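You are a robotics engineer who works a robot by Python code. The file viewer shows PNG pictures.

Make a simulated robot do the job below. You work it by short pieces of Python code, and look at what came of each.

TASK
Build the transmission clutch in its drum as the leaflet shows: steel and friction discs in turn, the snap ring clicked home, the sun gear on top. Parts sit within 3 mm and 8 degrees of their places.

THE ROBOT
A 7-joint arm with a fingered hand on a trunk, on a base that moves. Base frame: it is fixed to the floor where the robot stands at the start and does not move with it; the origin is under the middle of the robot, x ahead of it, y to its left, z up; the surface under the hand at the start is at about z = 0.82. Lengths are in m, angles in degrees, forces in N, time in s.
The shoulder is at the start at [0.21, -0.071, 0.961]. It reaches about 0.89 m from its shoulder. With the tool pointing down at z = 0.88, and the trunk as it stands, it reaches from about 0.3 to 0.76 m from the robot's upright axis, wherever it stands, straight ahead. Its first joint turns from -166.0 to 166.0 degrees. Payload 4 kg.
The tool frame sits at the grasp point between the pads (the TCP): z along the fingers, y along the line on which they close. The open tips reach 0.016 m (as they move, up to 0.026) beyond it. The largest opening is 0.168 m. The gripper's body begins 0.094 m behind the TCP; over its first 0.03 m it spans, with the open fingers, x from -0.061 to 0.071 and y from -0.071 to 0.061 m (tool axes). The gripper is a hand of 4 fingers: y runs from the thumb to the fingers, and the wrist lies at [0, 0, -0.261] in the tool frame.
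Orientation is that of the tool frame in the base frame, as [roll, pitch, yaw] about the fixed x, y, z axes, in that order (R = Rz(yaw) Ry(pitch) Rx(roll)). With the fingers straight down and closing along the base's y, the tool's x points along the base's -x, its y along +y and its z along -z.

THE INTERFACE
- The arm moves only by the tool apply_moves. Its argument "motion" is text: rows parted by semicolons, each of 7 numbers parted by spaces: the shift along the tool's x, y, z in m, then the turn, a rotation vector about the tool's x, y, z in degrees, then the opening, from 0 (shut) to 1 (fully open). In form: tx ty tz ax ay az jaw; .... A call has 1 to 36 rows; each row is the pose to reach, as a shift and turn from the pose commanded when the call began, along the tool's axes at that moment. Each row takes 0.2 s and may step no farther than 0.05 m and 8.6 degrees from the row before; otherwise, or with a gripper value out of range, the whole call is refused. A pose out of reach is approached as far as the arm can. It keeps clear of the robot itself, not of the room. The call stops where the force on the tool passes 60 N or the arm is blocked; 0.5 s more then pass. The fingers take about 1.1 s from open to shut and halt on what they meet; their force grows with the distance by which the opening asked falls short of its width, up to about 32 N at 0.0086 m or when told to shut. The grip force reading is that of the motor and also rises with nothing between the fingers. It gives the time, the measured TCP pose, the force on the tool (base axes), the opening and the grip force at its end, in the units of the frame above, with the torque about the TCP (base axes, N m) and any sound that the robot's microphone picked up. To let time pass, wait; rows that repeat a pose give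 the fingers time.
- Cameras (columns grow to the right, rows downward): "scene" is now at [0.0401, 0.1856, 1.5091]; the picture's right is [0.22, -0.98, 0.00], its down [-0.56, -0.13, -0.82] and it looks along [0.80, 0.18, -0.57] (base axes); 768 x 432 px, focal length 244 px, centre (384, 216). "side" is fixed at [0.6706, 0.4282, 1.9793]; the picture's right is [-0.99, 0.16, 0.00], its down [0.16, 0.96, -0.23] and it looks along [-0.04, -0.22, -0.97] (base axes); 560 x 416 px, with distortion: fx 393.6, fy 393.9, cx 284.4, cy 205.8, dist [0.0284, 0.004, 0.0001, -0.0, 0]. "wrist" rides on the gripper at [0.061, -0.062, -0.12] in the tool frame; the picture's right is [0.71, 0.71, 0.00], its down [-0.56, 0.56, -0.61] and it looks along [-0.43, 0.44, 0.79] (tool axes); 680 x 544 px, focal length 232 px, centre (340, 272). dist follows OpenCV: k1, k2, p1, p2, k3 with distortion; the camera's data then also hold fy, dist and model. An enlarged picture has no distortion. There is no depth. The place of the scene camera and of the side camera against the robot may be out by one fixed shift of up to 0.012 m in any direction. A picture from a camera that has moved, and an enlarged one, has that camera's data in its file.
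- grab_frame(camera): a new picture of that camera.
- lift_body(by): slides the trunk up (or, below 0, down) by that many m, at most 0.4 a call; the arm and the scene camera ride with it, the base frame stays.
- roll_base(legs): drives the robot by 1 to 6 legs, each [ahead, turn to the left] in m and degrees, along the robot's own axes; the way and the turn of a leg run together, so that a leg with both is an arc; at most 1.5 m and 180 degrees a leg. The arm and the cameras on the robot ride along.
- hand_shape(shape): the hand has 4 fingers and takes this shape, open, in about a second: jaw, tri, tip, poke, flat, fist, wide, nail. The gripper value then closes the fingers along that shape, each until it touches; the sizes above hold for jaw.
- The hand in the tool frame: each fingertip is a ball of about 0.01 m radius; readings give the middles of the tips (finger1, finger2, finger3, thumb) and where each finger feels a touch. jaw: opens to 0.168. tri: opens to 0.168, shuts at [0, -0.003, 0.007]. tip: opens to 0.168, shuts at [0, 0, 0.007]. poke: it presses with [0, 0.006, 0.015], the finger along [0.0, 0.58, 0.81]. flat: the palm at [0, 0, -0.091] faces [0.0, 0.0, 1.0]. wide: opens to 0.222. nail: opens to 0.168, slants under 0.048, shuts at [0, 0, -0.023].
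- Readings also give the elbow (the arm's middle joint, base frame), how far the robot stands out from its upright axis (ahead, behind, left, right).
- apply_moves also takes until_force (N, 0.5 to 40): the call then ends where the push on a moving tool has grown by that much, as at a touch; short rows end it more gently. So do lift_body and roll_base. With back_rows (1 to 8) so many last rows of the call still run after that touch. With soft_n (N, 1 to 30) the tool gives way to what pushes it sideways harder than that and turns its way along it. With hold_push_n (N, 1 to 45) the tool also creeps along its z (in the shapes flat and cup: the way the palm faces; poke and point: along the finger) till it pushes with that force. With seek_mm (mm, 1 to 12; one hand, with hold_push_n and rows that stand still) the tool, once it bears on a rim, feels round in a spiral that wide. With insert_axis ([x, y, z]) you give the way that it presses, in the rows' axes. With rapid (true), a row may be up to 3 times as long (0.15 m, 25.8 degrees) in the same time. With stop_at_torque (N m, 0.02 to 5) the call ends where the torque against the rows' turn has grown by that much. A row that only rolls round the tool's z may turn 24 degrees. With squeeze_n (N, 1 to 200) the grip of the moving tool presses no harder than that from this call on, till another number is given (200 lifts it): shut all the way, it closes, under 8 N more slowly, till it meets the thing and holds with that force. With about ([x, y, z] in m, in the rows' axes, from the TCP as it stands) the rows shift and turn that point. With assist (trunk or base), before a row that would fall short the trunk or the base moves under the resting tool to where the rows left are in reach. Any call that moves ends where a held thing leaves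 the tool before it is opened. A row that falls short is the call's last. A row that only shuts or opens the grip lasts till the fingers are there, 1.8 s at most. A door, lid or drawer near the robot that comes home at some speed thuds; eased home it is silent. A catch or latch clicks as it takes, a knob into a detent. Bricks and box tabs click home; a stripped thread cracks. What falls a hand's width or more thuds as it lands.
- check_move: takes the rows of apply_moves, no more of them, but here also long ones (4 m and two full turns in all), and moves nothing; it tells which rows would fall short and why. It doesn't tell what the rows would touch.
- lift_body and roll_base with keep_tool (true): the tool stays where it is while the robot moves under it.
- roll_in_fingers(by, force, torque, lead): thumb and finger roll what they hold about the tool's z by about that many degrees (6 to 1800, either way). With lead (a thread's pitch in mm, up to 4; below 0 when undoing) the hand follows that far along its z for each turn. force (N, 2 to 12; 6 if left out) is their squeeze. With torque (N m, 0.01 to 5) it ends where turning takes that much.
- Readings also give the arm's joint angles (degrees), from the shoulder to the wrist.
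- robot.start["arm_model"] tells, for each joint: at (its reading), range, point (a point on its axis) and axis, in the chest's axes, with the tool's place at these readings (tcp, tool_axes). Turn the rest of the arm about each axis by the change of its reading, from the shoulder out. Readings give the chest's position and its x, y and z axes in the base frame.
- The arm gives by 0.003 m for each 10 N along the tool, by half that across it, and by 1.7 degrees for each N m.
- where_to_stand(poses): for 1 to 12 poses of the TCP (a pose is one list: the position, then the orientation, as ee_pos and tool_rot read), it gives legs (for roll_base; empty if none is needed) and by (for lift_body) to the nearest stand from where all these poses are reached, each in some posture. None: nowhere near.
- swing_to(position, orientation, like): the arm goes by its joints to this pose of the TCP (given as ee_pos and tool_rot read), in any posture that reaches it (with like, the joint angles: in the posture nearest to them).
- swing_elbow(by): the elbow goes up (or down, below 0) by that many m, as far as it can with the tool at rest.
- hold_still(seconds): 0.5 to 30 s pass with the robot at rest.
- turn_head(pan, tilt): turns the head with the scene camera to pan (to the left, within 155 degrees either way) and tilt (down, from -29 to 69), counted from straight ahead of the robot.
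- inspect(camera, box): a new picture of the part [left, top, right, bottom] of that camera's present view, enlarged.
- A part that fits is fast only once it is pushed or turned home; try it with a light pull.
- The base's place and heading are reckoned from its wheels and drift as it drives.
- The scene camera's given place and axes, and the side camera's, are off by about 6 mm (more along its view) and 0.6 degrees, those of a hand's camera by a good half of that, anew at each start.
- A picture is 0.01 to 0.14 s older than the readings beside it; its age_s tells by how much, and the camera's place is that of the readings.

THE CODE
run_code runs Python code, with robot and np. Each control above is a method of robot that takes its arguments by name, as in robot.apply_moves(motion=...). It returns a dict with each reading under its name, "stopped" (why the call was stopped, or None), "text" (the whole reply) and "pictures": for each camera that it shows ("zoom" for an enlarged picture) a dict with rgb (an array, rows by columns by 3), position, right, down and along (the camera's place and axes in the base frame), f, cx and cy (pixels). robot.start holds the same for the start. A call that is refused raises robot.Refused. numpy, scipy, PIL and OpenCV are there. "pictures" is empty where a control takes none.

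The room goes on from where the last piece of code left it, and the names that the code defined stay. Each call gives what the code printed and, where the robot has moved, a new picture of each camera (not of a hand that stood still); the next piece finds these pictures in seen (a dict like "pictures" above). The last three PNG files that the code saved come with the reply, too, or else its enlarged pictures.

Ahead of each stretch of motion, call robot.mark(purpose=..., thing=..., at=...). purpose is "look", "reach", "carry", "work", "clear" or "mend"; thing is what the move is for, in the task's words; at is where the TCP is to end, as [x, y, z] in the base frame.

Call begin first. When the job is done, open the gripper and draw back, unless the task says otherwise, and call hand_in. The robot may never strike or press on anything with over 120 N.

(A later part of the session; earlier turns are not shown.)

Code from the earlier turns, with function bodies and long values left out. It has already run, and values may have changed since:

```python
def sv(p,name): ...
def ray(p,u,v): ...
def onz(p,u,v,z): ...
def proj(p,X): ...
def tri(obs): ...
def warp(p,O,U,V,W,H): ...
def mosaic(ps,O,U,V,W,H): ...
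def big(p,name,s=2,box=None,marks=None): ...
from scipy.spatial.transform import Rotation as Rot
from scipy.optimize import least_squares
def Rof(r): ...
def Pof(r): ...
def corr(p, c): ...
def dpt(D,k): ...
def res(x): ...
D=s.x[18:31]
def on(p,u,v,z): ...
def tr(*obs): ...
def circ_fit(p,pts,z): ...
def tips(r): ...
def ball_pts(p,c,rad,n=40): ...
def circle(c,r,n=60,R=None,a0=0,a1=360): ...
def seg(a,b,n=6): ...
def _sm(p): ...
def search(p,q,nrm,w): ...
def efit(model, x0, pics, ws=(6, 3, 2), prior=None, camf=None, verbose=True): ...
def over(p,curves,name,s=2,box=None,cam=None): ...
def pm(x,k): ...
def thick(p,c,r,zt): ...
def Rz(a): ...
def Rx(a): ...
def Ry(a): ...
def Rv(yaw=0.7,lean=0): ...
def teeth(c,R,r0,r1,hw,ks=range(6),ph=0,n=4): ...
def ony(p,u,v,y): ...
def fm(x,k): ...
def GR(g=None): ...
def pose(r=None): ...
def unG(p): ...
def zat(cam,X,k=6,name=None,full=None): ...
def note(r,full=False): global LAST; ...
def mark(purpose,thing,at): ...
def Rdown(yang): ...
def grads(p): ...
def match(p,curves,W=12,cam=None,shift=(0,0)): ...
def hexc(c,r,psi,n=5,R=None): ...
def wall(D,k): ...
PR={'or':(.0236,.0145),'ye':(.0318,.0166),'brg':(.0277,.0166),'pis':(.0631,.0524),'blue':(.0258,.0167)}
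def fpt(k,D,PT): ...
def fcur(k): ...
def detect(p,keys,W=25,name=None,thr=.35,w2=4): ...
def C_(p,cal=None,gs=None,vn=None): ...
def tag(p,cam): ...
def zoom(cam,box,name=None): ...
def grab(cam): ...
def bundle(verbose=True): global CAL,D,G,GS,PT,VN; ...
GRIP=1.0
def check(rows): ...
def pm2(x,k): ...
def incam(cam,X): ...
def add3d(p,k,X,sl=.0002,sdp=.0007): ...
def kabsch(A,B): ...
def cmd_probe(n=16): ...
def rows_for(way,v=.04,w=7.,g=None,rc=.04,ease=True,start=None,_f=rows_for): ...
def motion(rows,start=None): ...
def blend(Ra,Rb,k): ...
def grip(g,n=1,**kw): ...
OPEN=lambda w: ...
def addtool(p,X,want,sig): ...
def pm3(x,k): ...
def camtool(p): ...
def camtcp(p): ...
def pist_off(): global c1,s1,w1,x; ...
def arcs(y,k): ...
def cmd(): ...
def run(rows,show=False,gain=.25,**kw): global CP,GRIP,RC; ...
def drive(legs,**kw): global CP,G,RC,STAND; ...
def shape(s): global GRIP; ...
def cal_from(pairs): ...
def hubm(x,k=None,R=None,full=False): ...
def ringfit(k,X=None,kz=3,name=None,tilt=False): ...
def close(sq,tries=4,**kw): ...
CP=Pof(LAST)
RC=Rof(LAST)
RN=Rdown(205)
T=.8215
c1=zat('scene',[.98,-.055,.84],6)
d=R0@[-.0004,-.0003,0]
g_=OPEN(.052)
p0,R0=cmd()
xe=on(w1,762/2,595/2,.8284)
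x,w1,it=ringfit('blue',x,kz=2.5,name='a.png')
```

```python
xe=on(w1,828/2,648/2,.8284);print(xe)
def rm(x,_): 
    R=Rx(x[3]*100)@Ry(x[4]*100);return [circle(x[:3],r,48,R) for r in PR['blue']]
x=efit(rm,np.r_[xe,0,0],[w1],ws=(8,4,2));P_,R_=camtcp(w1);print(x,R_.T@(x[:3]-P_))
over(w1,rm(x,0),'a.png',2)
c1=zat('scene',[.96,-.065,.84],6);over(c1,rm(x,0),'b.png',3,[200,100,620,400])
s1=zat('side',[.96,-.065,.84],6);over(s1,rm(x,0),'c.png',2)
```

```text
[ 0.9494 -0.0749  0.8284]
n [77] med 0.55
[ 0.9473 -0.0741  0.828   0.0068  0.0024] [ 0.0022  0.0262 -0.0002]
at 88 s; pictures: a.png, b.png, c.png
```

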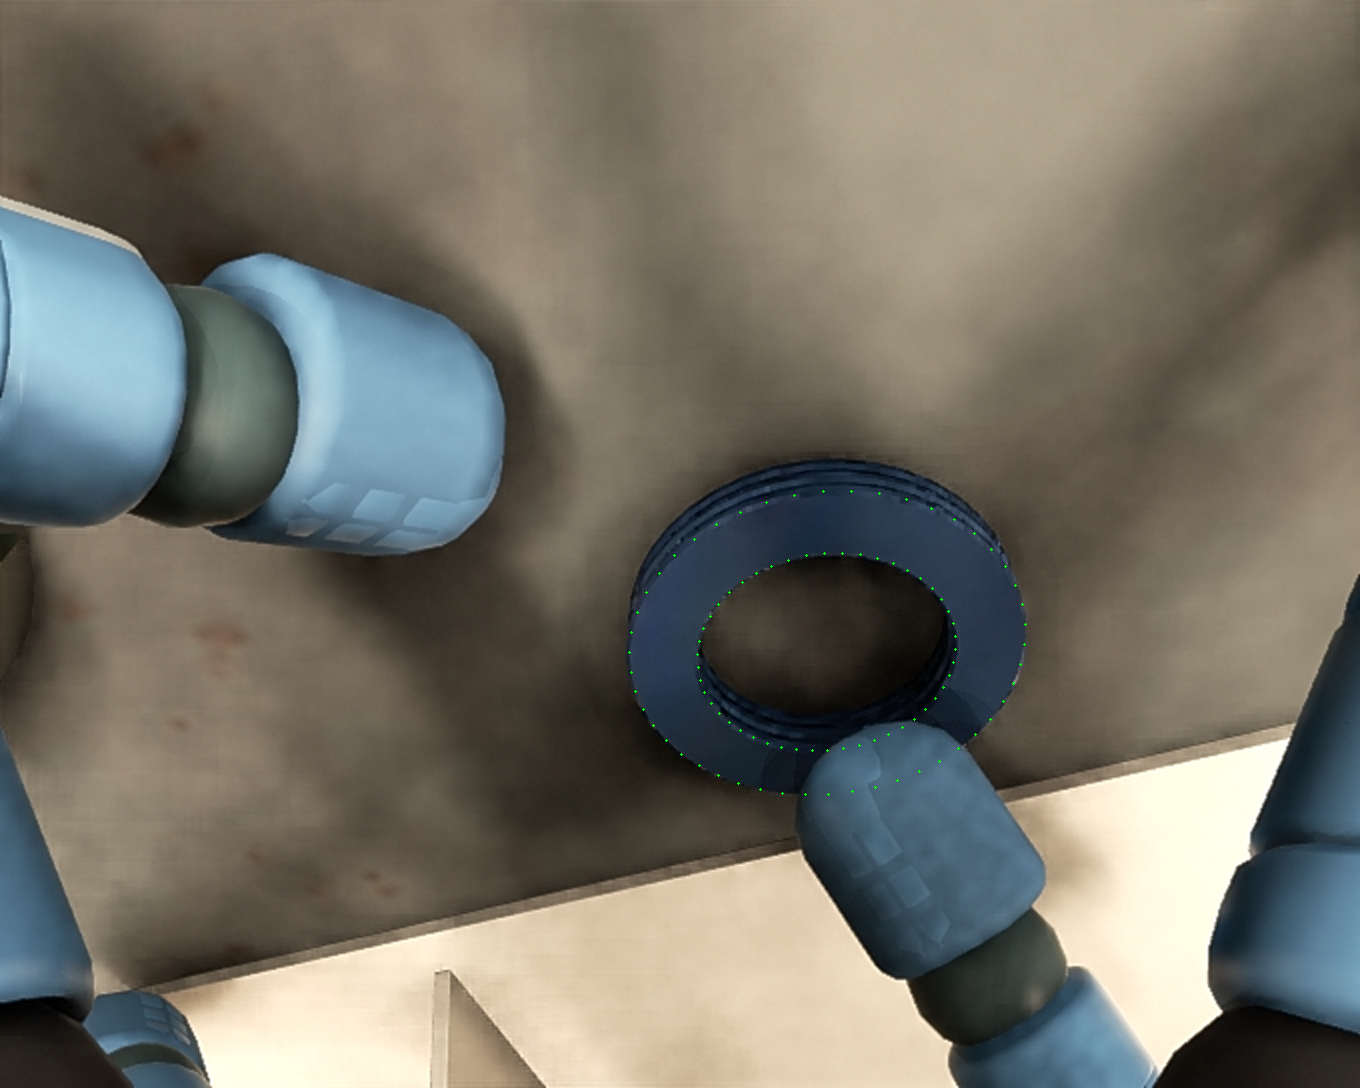

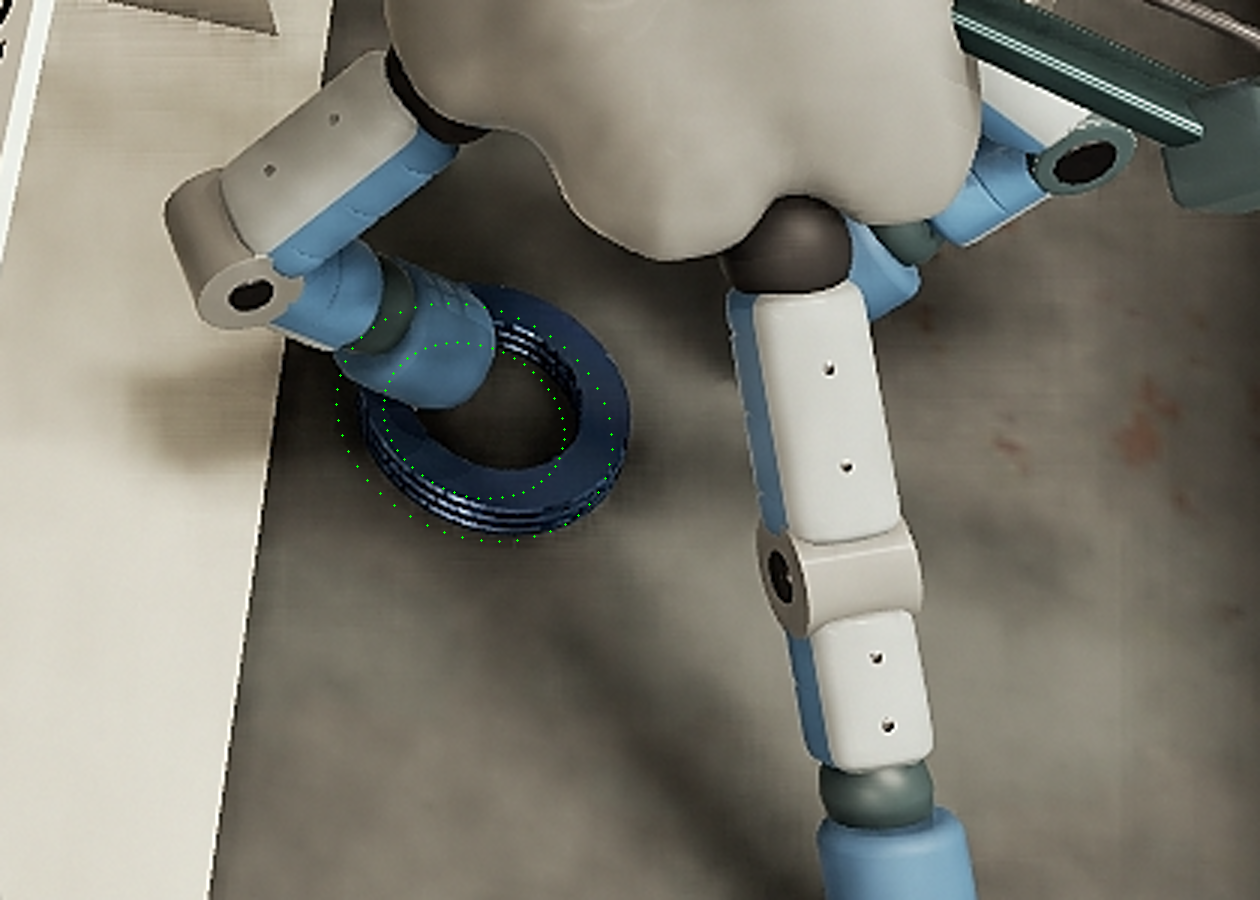

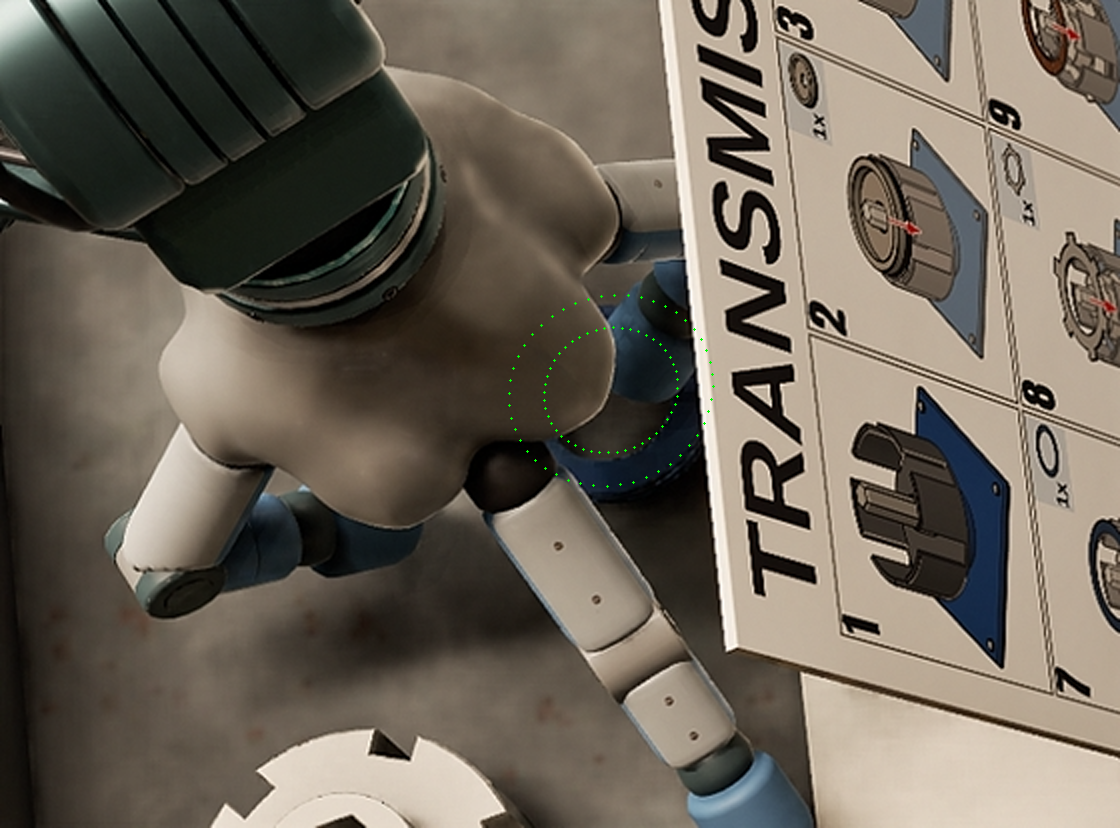

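```python
RN=Rdown(192);p0,R0=cmd();d=(R0@(R_.T@(x[:3]-P_)))*[1,1,0]
mark('mend','blue ring',p0+d-[0,0,.018])
r=run(rows_for([(p0+d*.5+[0,0,.003],Rdown(198)),(p0+d+[0,0,.001],RN)],v=.008,w=4,rc=.005),show=True)
x,w1,it=ringfit('blue',x[:3],kz=2.5,name='a.png')
```

```text
t 89.8 p [ 0.9479 -0.075   0.8299] rot [-180.0, 0.0, -78.7] F [0.0, 0.0, -0.1] M [0.01, -0.02, -0.02] w 0.0522 g 0.0 stop None
    joints allow a turn about the tool's z of: [250.0, -100.0]
    err mm [ 0.2 -0.3  1.1] deg [ 0.   -0.   -0.21] q [29.3, -55.9, 44.6, 90.2, 0.0, 45.2, -73.1] chest z 1.1046
    tips [[0.1247, 0.0001, -0.0124], [0.0002, 0.0363, -0.0181], [-0.1249, 0.0, -0.0125], [0.0001, -0.0361, -0.018]]
n [82] med 0.43
blue at [ 0.9474 -0.0742  0.8293] in tool mm [-0.4 -1.4  0.7] tcp(cam) [ 0.9461 -0.075   0.83  ]
at 90 s; pictures: scene, wrist, side, a.png
```

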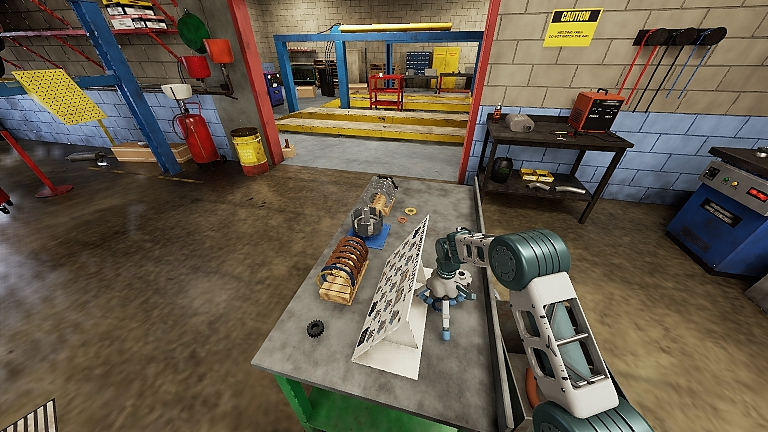

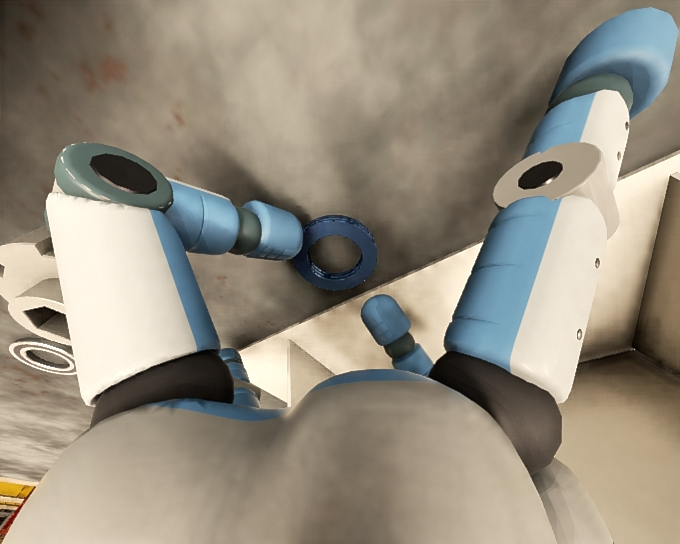

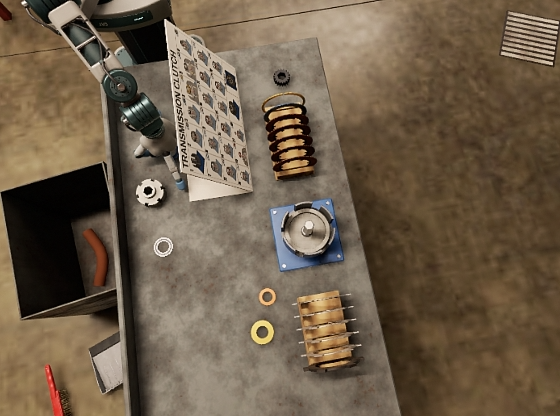

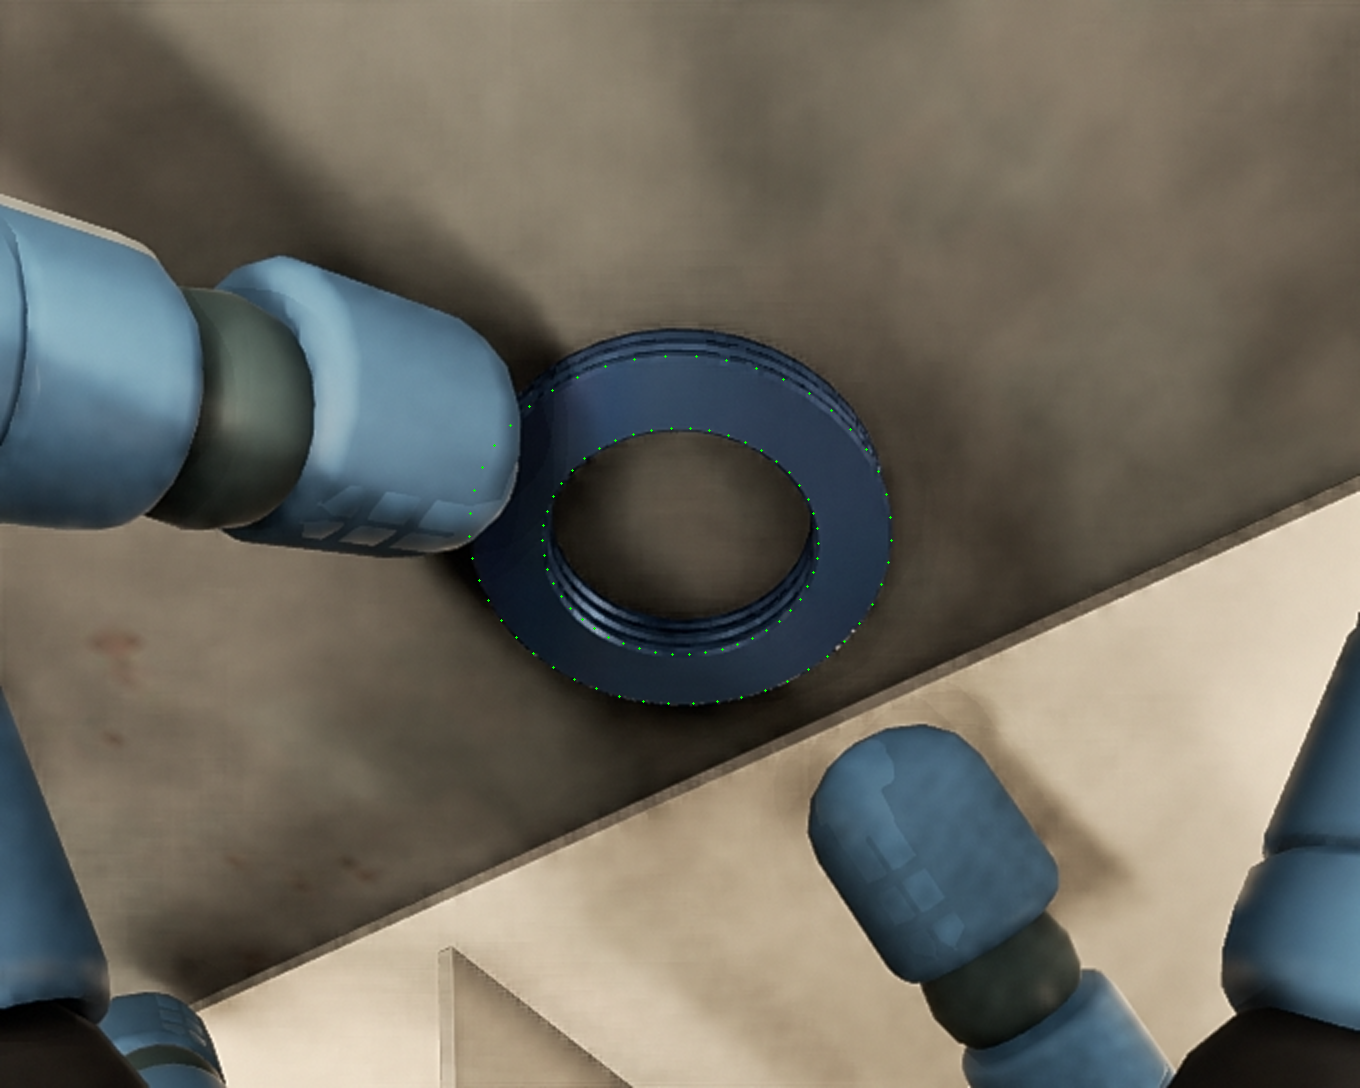

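```python
P_,R_=camtcp(w1)
for u,v in ((700,772),(1000,638)): print(R_.T@(on(w1,u/2,v/2,T+.0008)-P_),R_.T@(on(w1,u/2,(v+12)/2,T+.0038)-P_))
p0,R0=cmd();d=R0@[-.0003,-.0011,0]
r=run([(p0+d+[0,0,-z],R0,GRIP) for z in np.arange(.003,.0241,.003)],until_force=5,show=True)
x,w1,it=ringfit('blue',x[:3],kz=2.5,name='a.png')
```

```text
[-0.0322  0.0336  0.0078] [-0.0319  0.0333  0.0048]
[0.017  0.0445 0.0077] [0.0168 0.0438 0.0047]
t 91.7 p [ 0.9481 -0.0759  0.8149] rot [180.0, 0.0, -78.6] F [0.0, 0.1, 3.3] M [-0.01, -0.02, 0.0] w 0.0522 g 0.0 stop stopped in row 7: the force on the tool changed by as much as was asked; the commanded pose now lies on the row's line, as far along as the tool got
    touch: [[0.1249, 0.0008, -0.0062], -, [-0.125, 0.0, -0.0051], -]
    joints allow a turn about the tool's z of: [250.0, -100.0]
    stopped in row 7: the force on the tool changed by as much as was asked; the commanded pose now lies on the row's line, as far along as the tool got
    err mm [-0.7 -1.6  9.8] deg [-0.    0.   -0.06] q [29.1, -55.5, 46.6, 90.1, 0.0, 43.3, -73.3] chest z 1.1046
    tips [[0.1255, -0.0007, -0.0133], [0.0002, 0.0363, -0.0181], [-0.1247, 0.0, -0.0138], [0.0001, -0.0361, -0.018]]
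n [86] med 0.38
blue at [ 0.9492 -0.075   0.8296] in tool mm [ -0.2  -0.4 -14.6] tcp(cam) [ 0.9488 -0.0752  0.815 ]
at 92 s; pictures: scene, wrist, side, a.png
```

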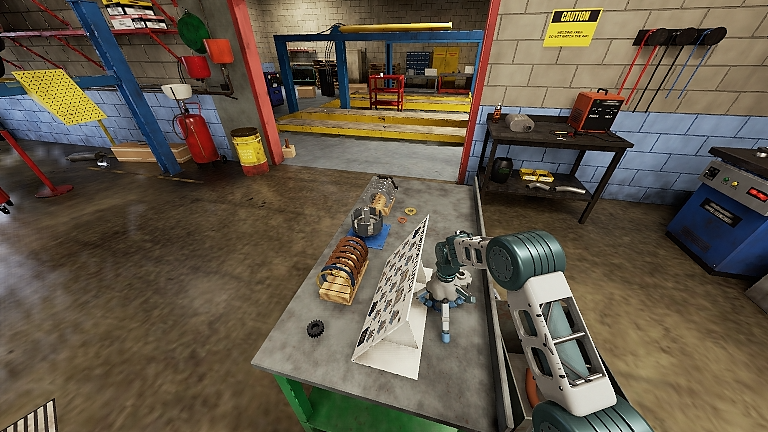

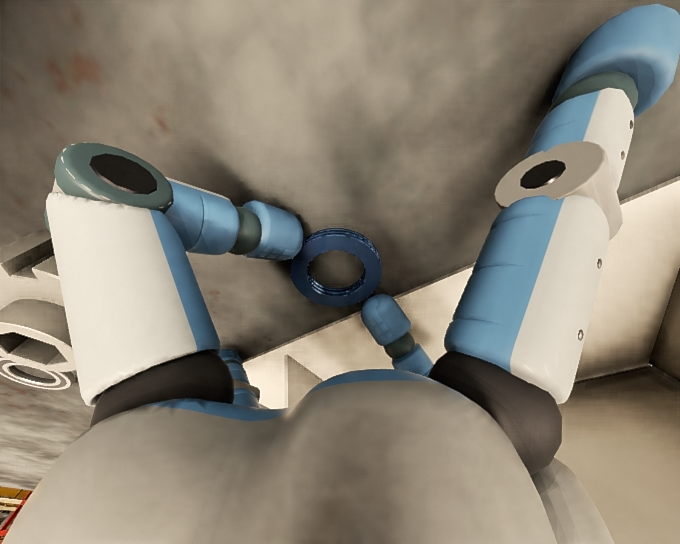

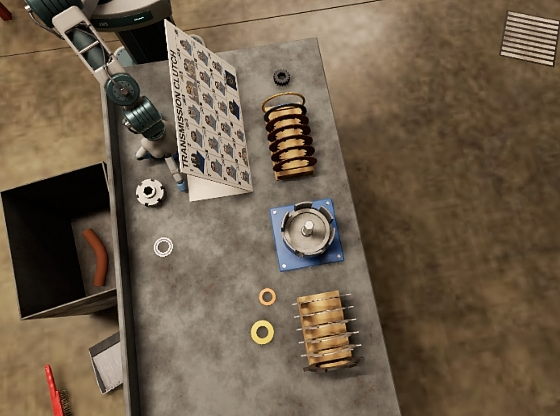

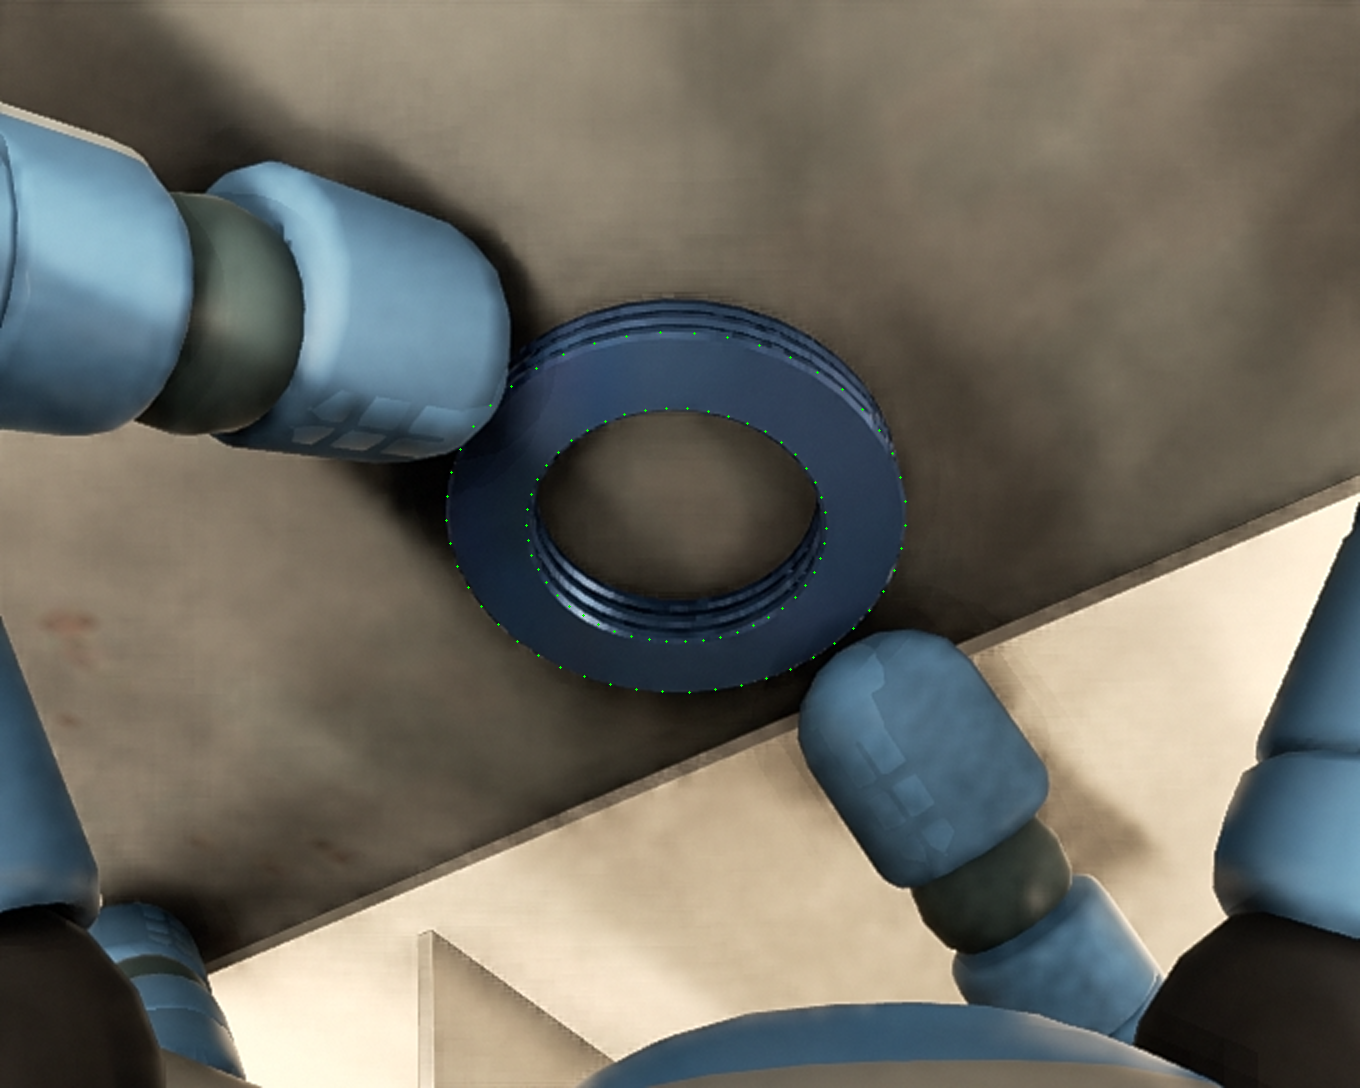

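```python
p0,R0=cmd()
r=run([(p0,R0,GRIP)]*4,hold_push_n=13,show=True)
x,w1,it=ringfit('blue',x[:3],kz=2.5,name='a.png')
```

```text
t 93.0 p [ 0.9488 -0.0741  0.8118] rot [179.9, 0.2, -78.6] F [0.8, -1.6, 12.7] M [0.19, 0.06, 0.02] w 0.0519 g 0.0 stop None
    mean force: [0.67, -0.98, 9.11]
    touch: [[0.1269, -0.0007, -0.0075], [0.0053, 0.0331, -0.0079], [-0.1245, -0.0007, -0.0074], -]
    joints allow a turn about the tool's z of: [250.0, -100.0]
    err mm [ 0.   0.2 -3.1] deg [ 0.18  0.14 -0.06] q [29.1, -55.5, 46.9, 90.1, 0.0, 42.7, -73.4] chest z 1.1038
    tips [[0.1269, 0.0, -0.0163], [-0.0002, 0.0347, -0.0179], [-0.1247, 0.0, -0.0138], [-0.0006, -0.0348, -0.0198]]
n [87] med 0.46
blue at [ 0.9492 -0.0745  0.8297] in tool mm [  0.4  -0.6 -16.6] tcp(cam) [ 0.9485 -0.0742  0.8131]
at 93 s; pictures: scene, wrist, side, a.png
```

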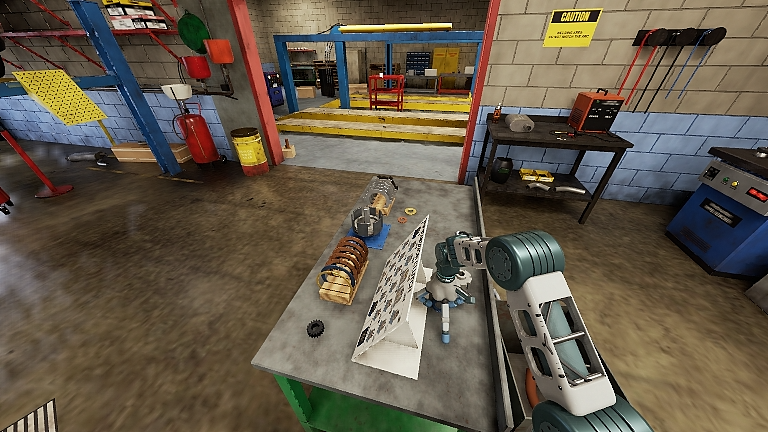

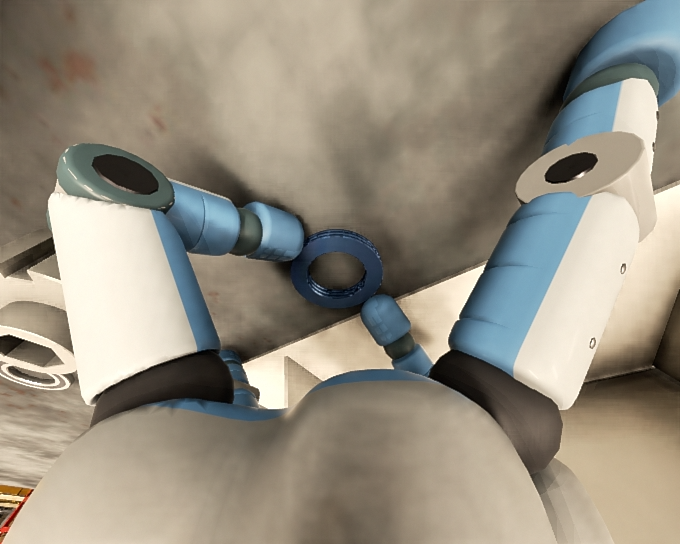

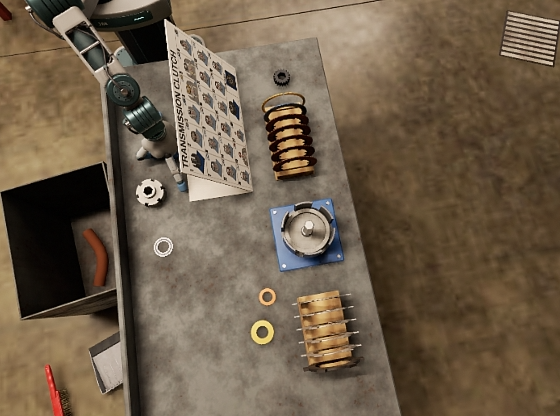

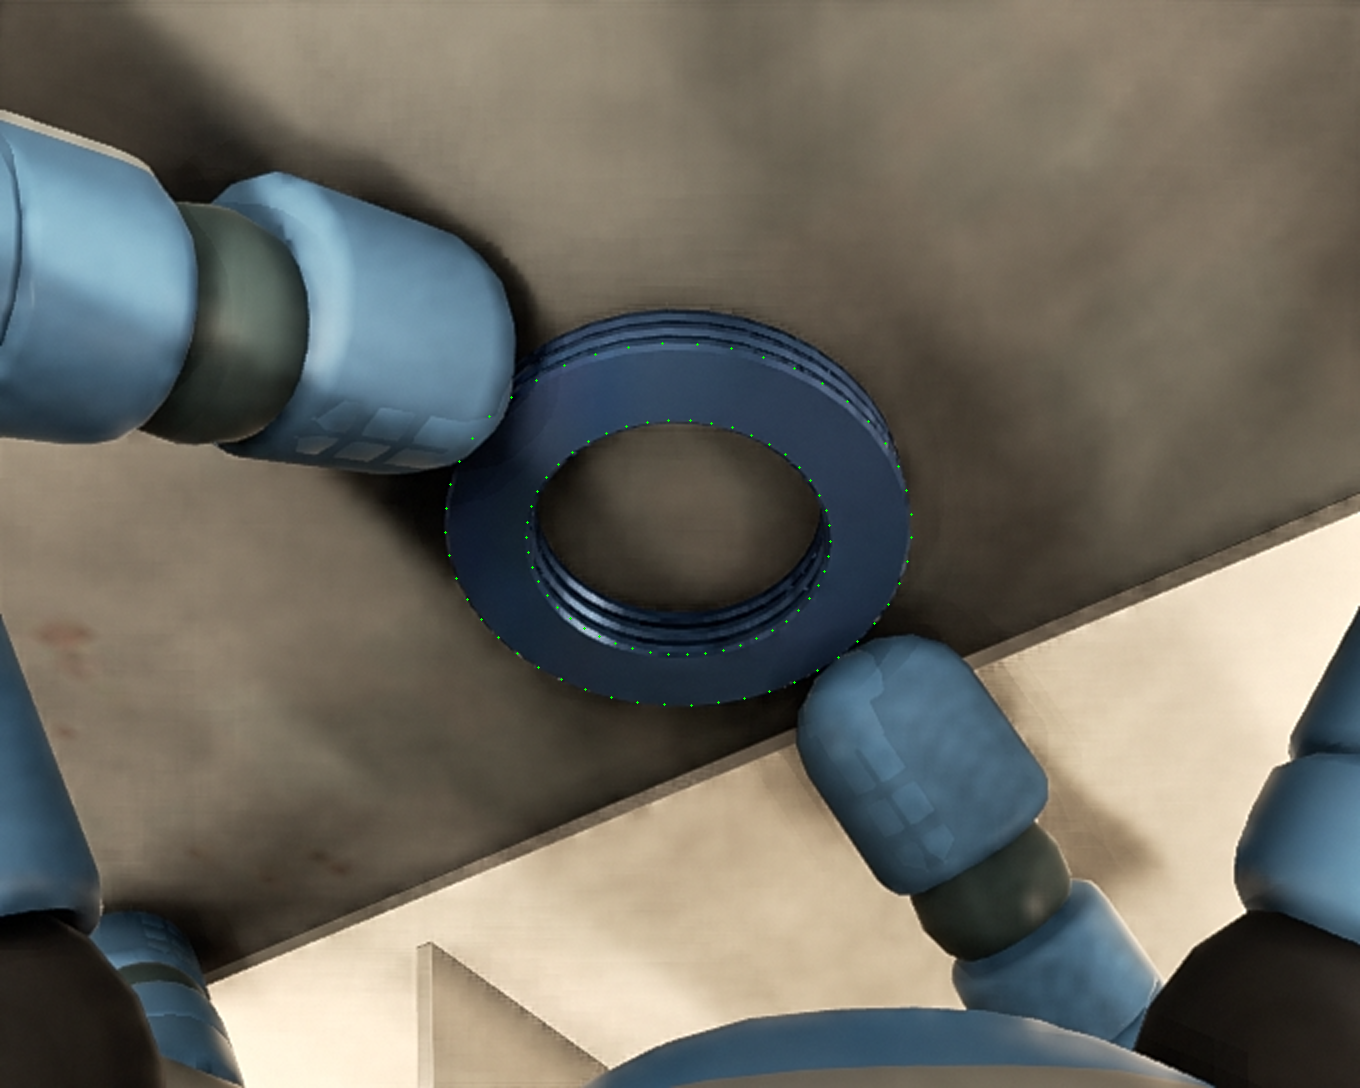

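```python
mark('reach','blue ring',pose()[0])
p0,R0=cmd()
r=run([(p0,R0,GRIP)]*2+[(p0,R0,0.)]*3,hold_push_n=18,squeeze_n=5,show=True)
x,w1,it=ringfit('blue',x[:3],kz=2.5,name='a.png',tilt=True)
```

```text
t 94.5 p [ 0.9478 -0.0742  0.8117] rot [179.9, 0.4, -78.6] F [1.9, -0.4, 16.8] M [0.17, 0.05, 0.02] w 0.0424 g 4.9 stop None
    mean force: [1.01, 0.04, 15.57]
    touch: [[0.1278, -0.0003, -0.0098], [-0.0013, 0.026, -0.0154], [-0.1267, -0.0004, -0.0068], [0.0005, -0.0254, -0.0155]]
    joints allow a turn about the tool's z of: [250.0, -100.0]
    err mm [-1.  -0.1 -0.1] deg [ 0.28  0.11 -0.03] q [29.0, -55.4, 47.1, 90.0, 0.0, 42.5, -73.4] chest z 1.1038
    tips [[0.1282, 0.0001, -0.0168], [0.0001, 0.0302, -0.0244], [-0.1262, 0.0006, -0.0137], [0.0, -0.0311, -0.0228]]
n [83] med 0.39
blue at [ 0.9493 -0.0746  0.8294 -0.001  -0.0029] in tool mm [  0.9  -0.8 -17.9] tcp(cam) [ 0.9482 -0.0737  0.8115]
at 95 s; pictures: scene, wrist, side, a.png
```

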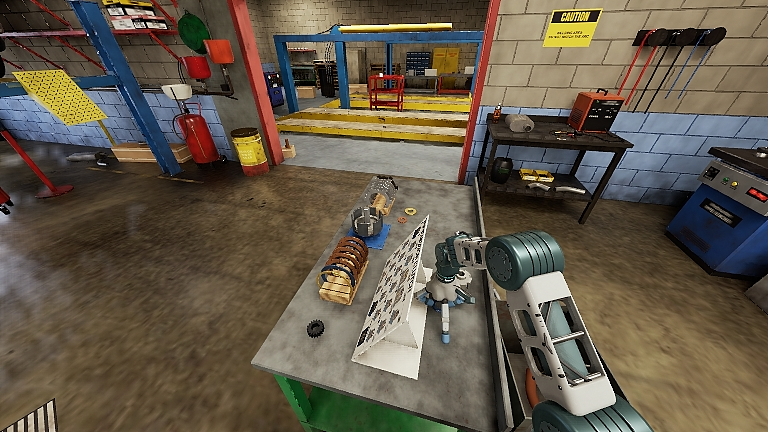

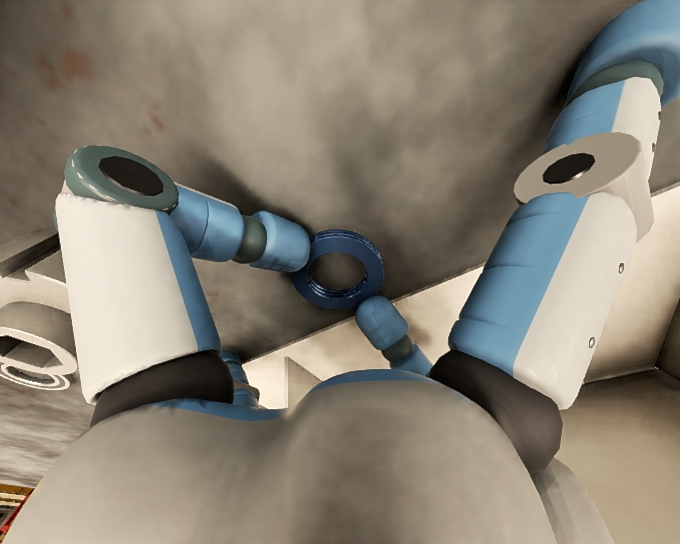

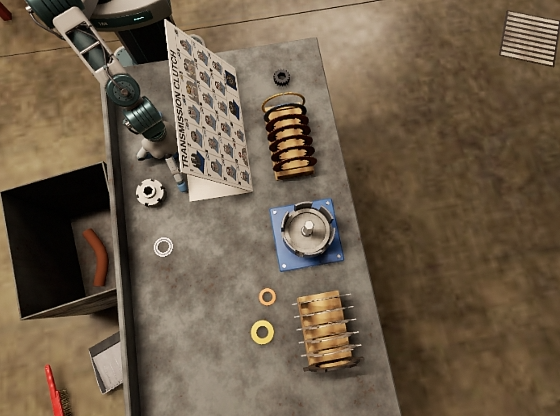

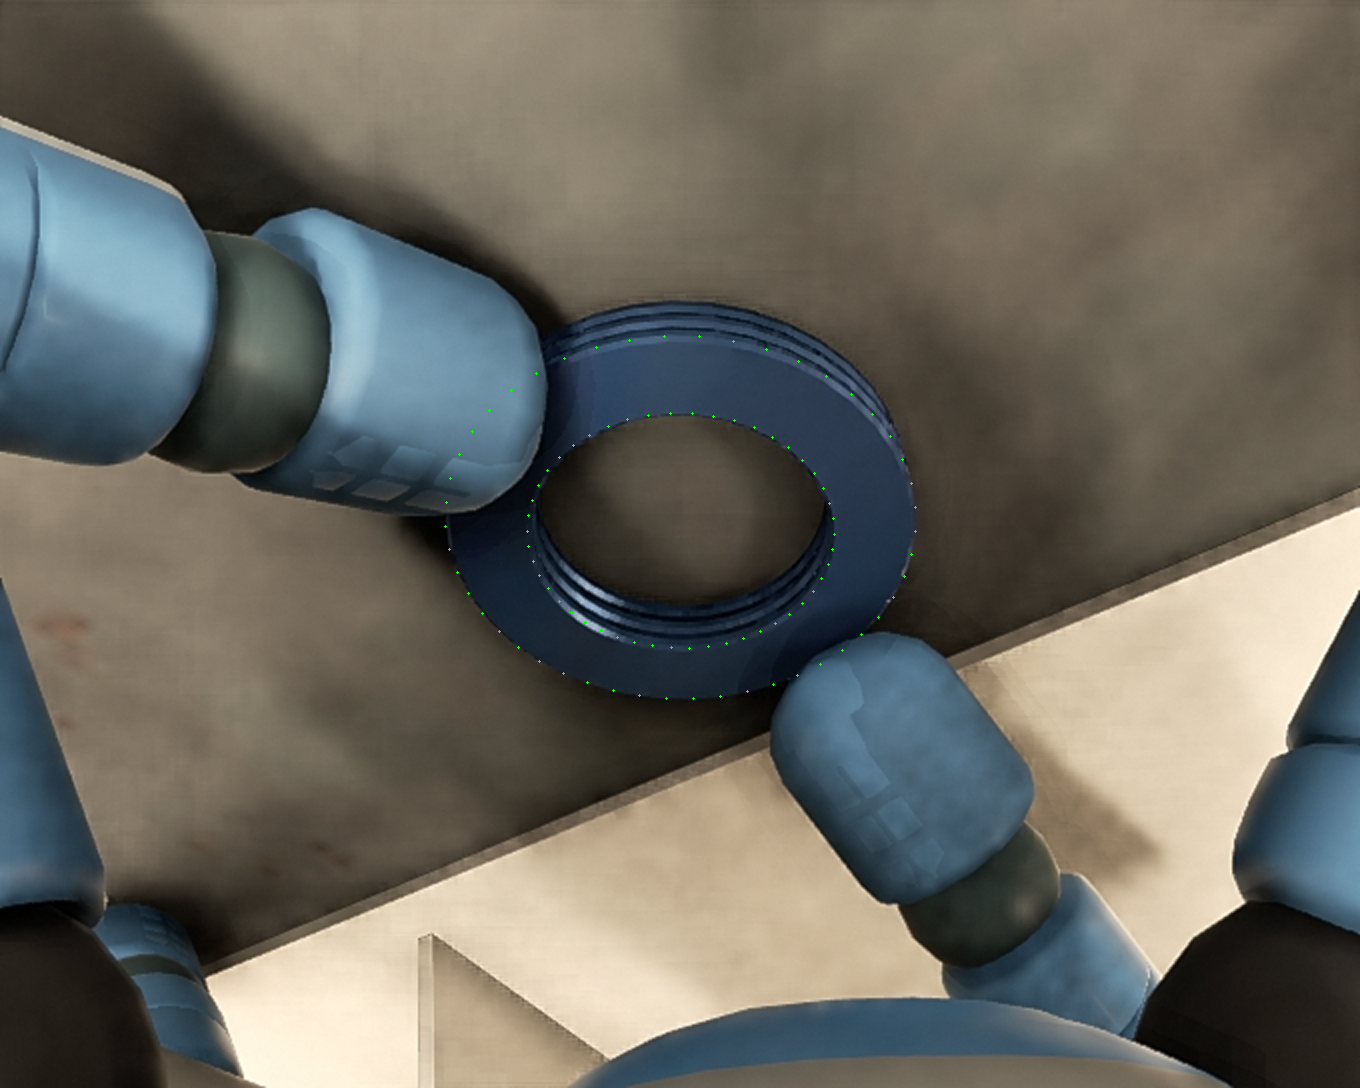

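```python
mark('carry','blue ring',[D[0],D[1],.90])
p0,R0=cmd()
r=run([(p0+[0,0,z],R0,0.) for z in (.004,.009,.015,.022,.030,.036)],show=True)
P_=pose()[0];x,w1,it=ringfit('blue',P_+[0,0,.0165],kz=2.5,name='a.png',tilt=True)
```

```text
t 96.3 p [ 0.9487 -0.0739  0.8391] rot [179.9, 0.0, -78.6] F [-0.3, -0.2, -1.1] M [0.03, 0.03, -0.02] w 0.0409 g 5.2 stop None
    touch: [-, [-0.0022, 0.0257, -0.0141], -, [0.0036, -0.0255, -0.0135]]
    joints allow a turn about the tool's z of: [250.0, -100.0]
    err mm [ 0.9  0.3 -8.6] deg [-0.25 -0.03 -0.01] q [28.8, -55.2, 43.1, 90.5, 0.0, 46.4, -73.4] chest z 1.1046
    tips [[0.1047, 0.0004, 0.0009], [0.0, 0.0291, -0.0235], [-0.1052, 0.0002, 0.0018], [0.0001, -0.0293, -0.0226]]
n [81] med 0.45
blue at [ 0.9501 -0.0741  0.856  -0.0133  0.0051] in tool mm [  1.   -1.  -16.4] tcp(cam) [ 0.9489 -0.0733  0.8395]
at 96 s; pictures: scene, wrist, side, a.png
```

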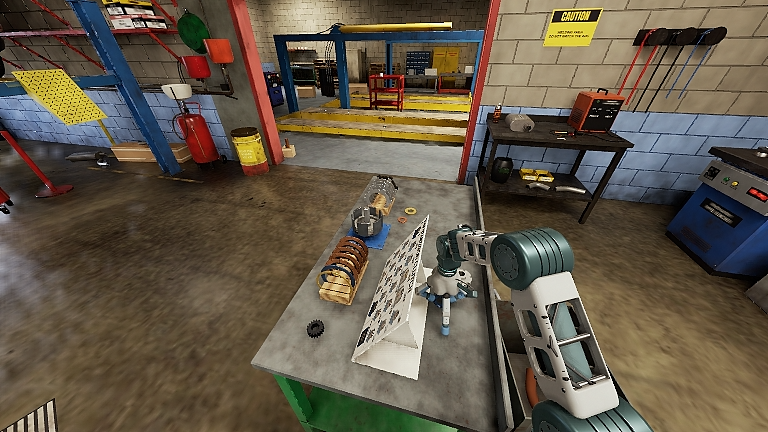

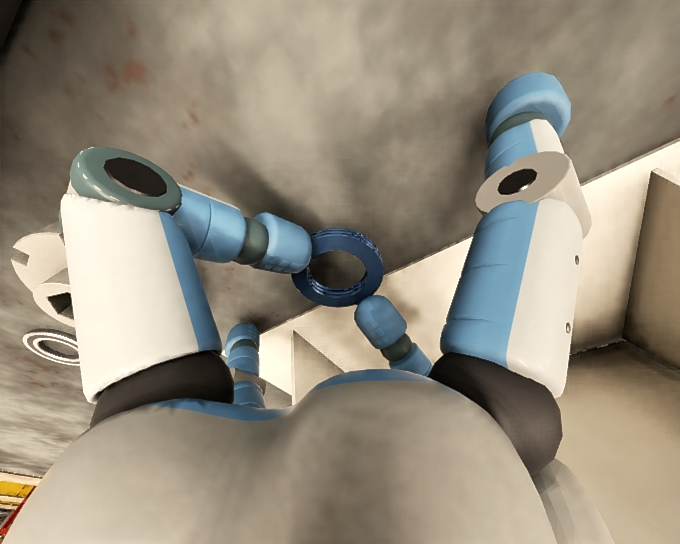

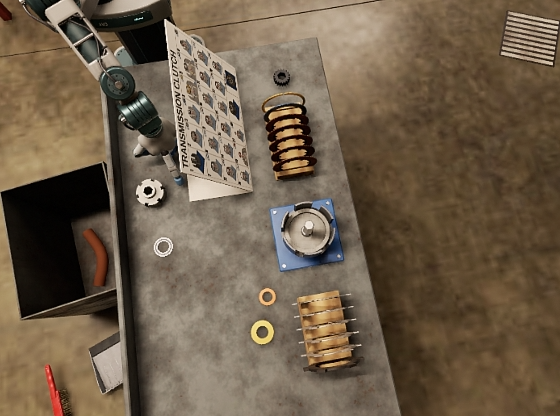

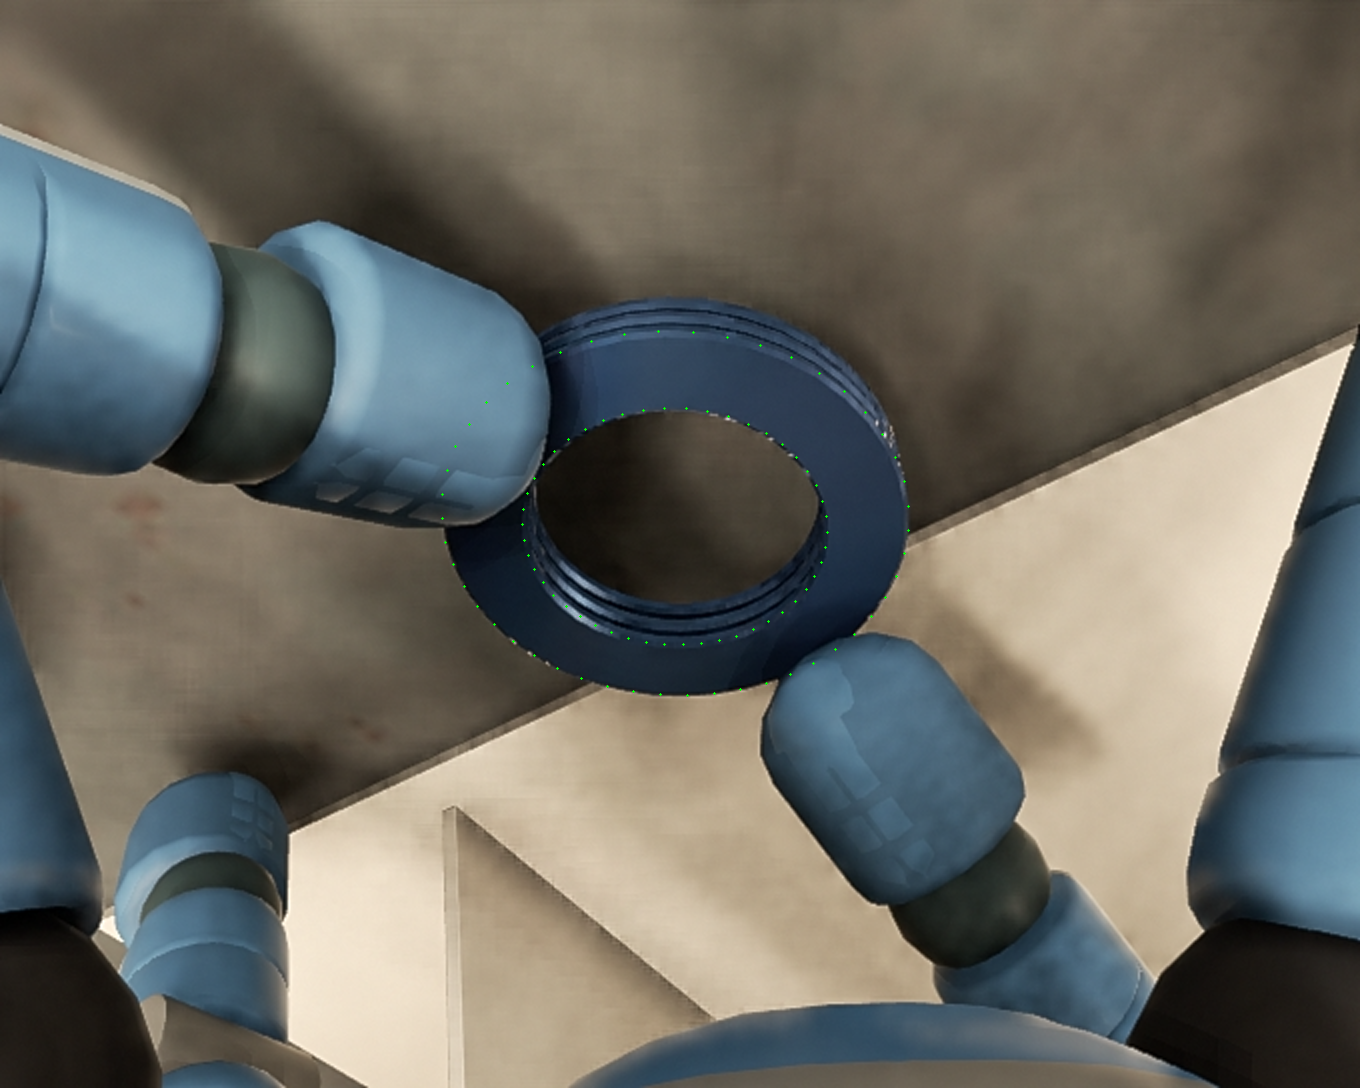

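```python
def sync():
    global CP,RC
    f=grab('wrist');a,b=camtcp(f);p,R=pose();CP=unG((a+p)/2);RC=GR()[0].T@blend(R,b,.5)
sync();p0,R0=cmd()
rows=rows_for([([.985,-.09,.93],Rdown(196)),([1.03,-.18,1.06],Rdown(205)),([1.06,-.24,1.125],Rdown(212))],v=.03,g=0.0,rc=.06);check(rows)
r=run(rows,show=True)
P_=pose()[0];x,w1,it=ringfit('blue',P_+[0,0,.0165],kz=2.5,name='a.png',tilt=True)
c1=zoom('scene',[240,330,420,432]);big(c1,'b.png',2)
print(robot.where_to_stand(poses=[list(unG([.9985,.2201,.812]))+[180,0,180]])['text'])
AM=robot.start['arm_model']
def fk(q,chest=None):
    pts=np.array(AM['point'],float);ax=np.array(AM['axis'],float);Tm=np.eye(4);out=[]
    for i in range(7):
        Rr=Rot.from_rotvec(ax[i]/np.linalg.norm(ax[i])*np.radians(q[i]-AM['at'][i])).as_matrix();M=np.eye(4);M[:3,:3]=Rr;M[:3,3]=pts[i]-Rr@pts[i]
        out.append(Tm[:3,:3]@pts[i]+Tm[:3,3]);Tm=Tm@M
    return Tm[:3,:3]@AM['tcp']+Tm[:3,3],Tm[:3,:3]@np.array(AM['tool_axes']).T,np.array(out)
for q4 in (2,10,15,20,30): 
    s=least_squares(lambda y:np.r_[fk([0,0,y[0],q4,0,y[1],0])[0][2]-(.812-1.104),fk([0,0,y[0],q4,0,y[1],0])[1][0,2]],[70,80]);print(q4,s.x,fk([0,0,s.x[0],q4,0,s.x[1],0])[0])
```

```text
every row is in reach
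fingertips at the last pose, as now bent (base frame): [[1.135, -0.314, 1.124], [1.055, -0.24, 1.149], [1.025, -0.137, 1.123], [1.105, -0.209, 1.148]]
t 99.5 p [ 1.0606 -0.242   1.1241] rot [179.9, 0.1, -58.5] F [-0.8, 0.0, -0.2] M [0.0, 0.02, 0.03] w 0.0409 g 4.5 stop None
    touch: [-, [-0.0021, 0.0259, -0.0145], -, [0.0038, -0.0259, -0.0125]]
    joints allow a turn about the tool's z of: [300.0, -80.0]
    err mm [ 0.6 -2.  -0.9] deg [ 0.03  0.14 -0.01] q [42.3, -68.0, -11.5, 105.4, -1.8, 86.1, -92.5] chest z 1.1046
    tips [[0.101, 0.0003, 0.0031], [0.0, 0.0291, -0.0235], [-0.1016, -0.0006, 0.0029], [0.0001, -0.0293, -0.0226]]
n [87] med 0.48
blue at [ 1.0606 -0.2414  1.1415 -0.0154  0.0017] in tool mm [  0.1  -0.4 -15.7] tcp(cam) [ 1.0602 -0.2415  1.1258]
legs: [[0.0, 45.0], [0.4243, 0.0], [0.0, -30.0]]
by: -0.2
2 [92.2215 85.7827] [ 0.7748 -0.0001 -0.292 ]
10 [88.0289 81.9754] [ 0.7779 -0.0001 -0.292 ]
15 [85.4172 79.587 ] [ 0.7784 -0.0001 -0.292 ]
20 [82.8116 77.1926] [ 0.7779 -0.0001 -0.292 ]
30 [77.6178 72.3865] [ 0.7736 -0.0001 -0.292 ]
at 100 s; pictures: scene, wrist, side, a.png, b.png
```

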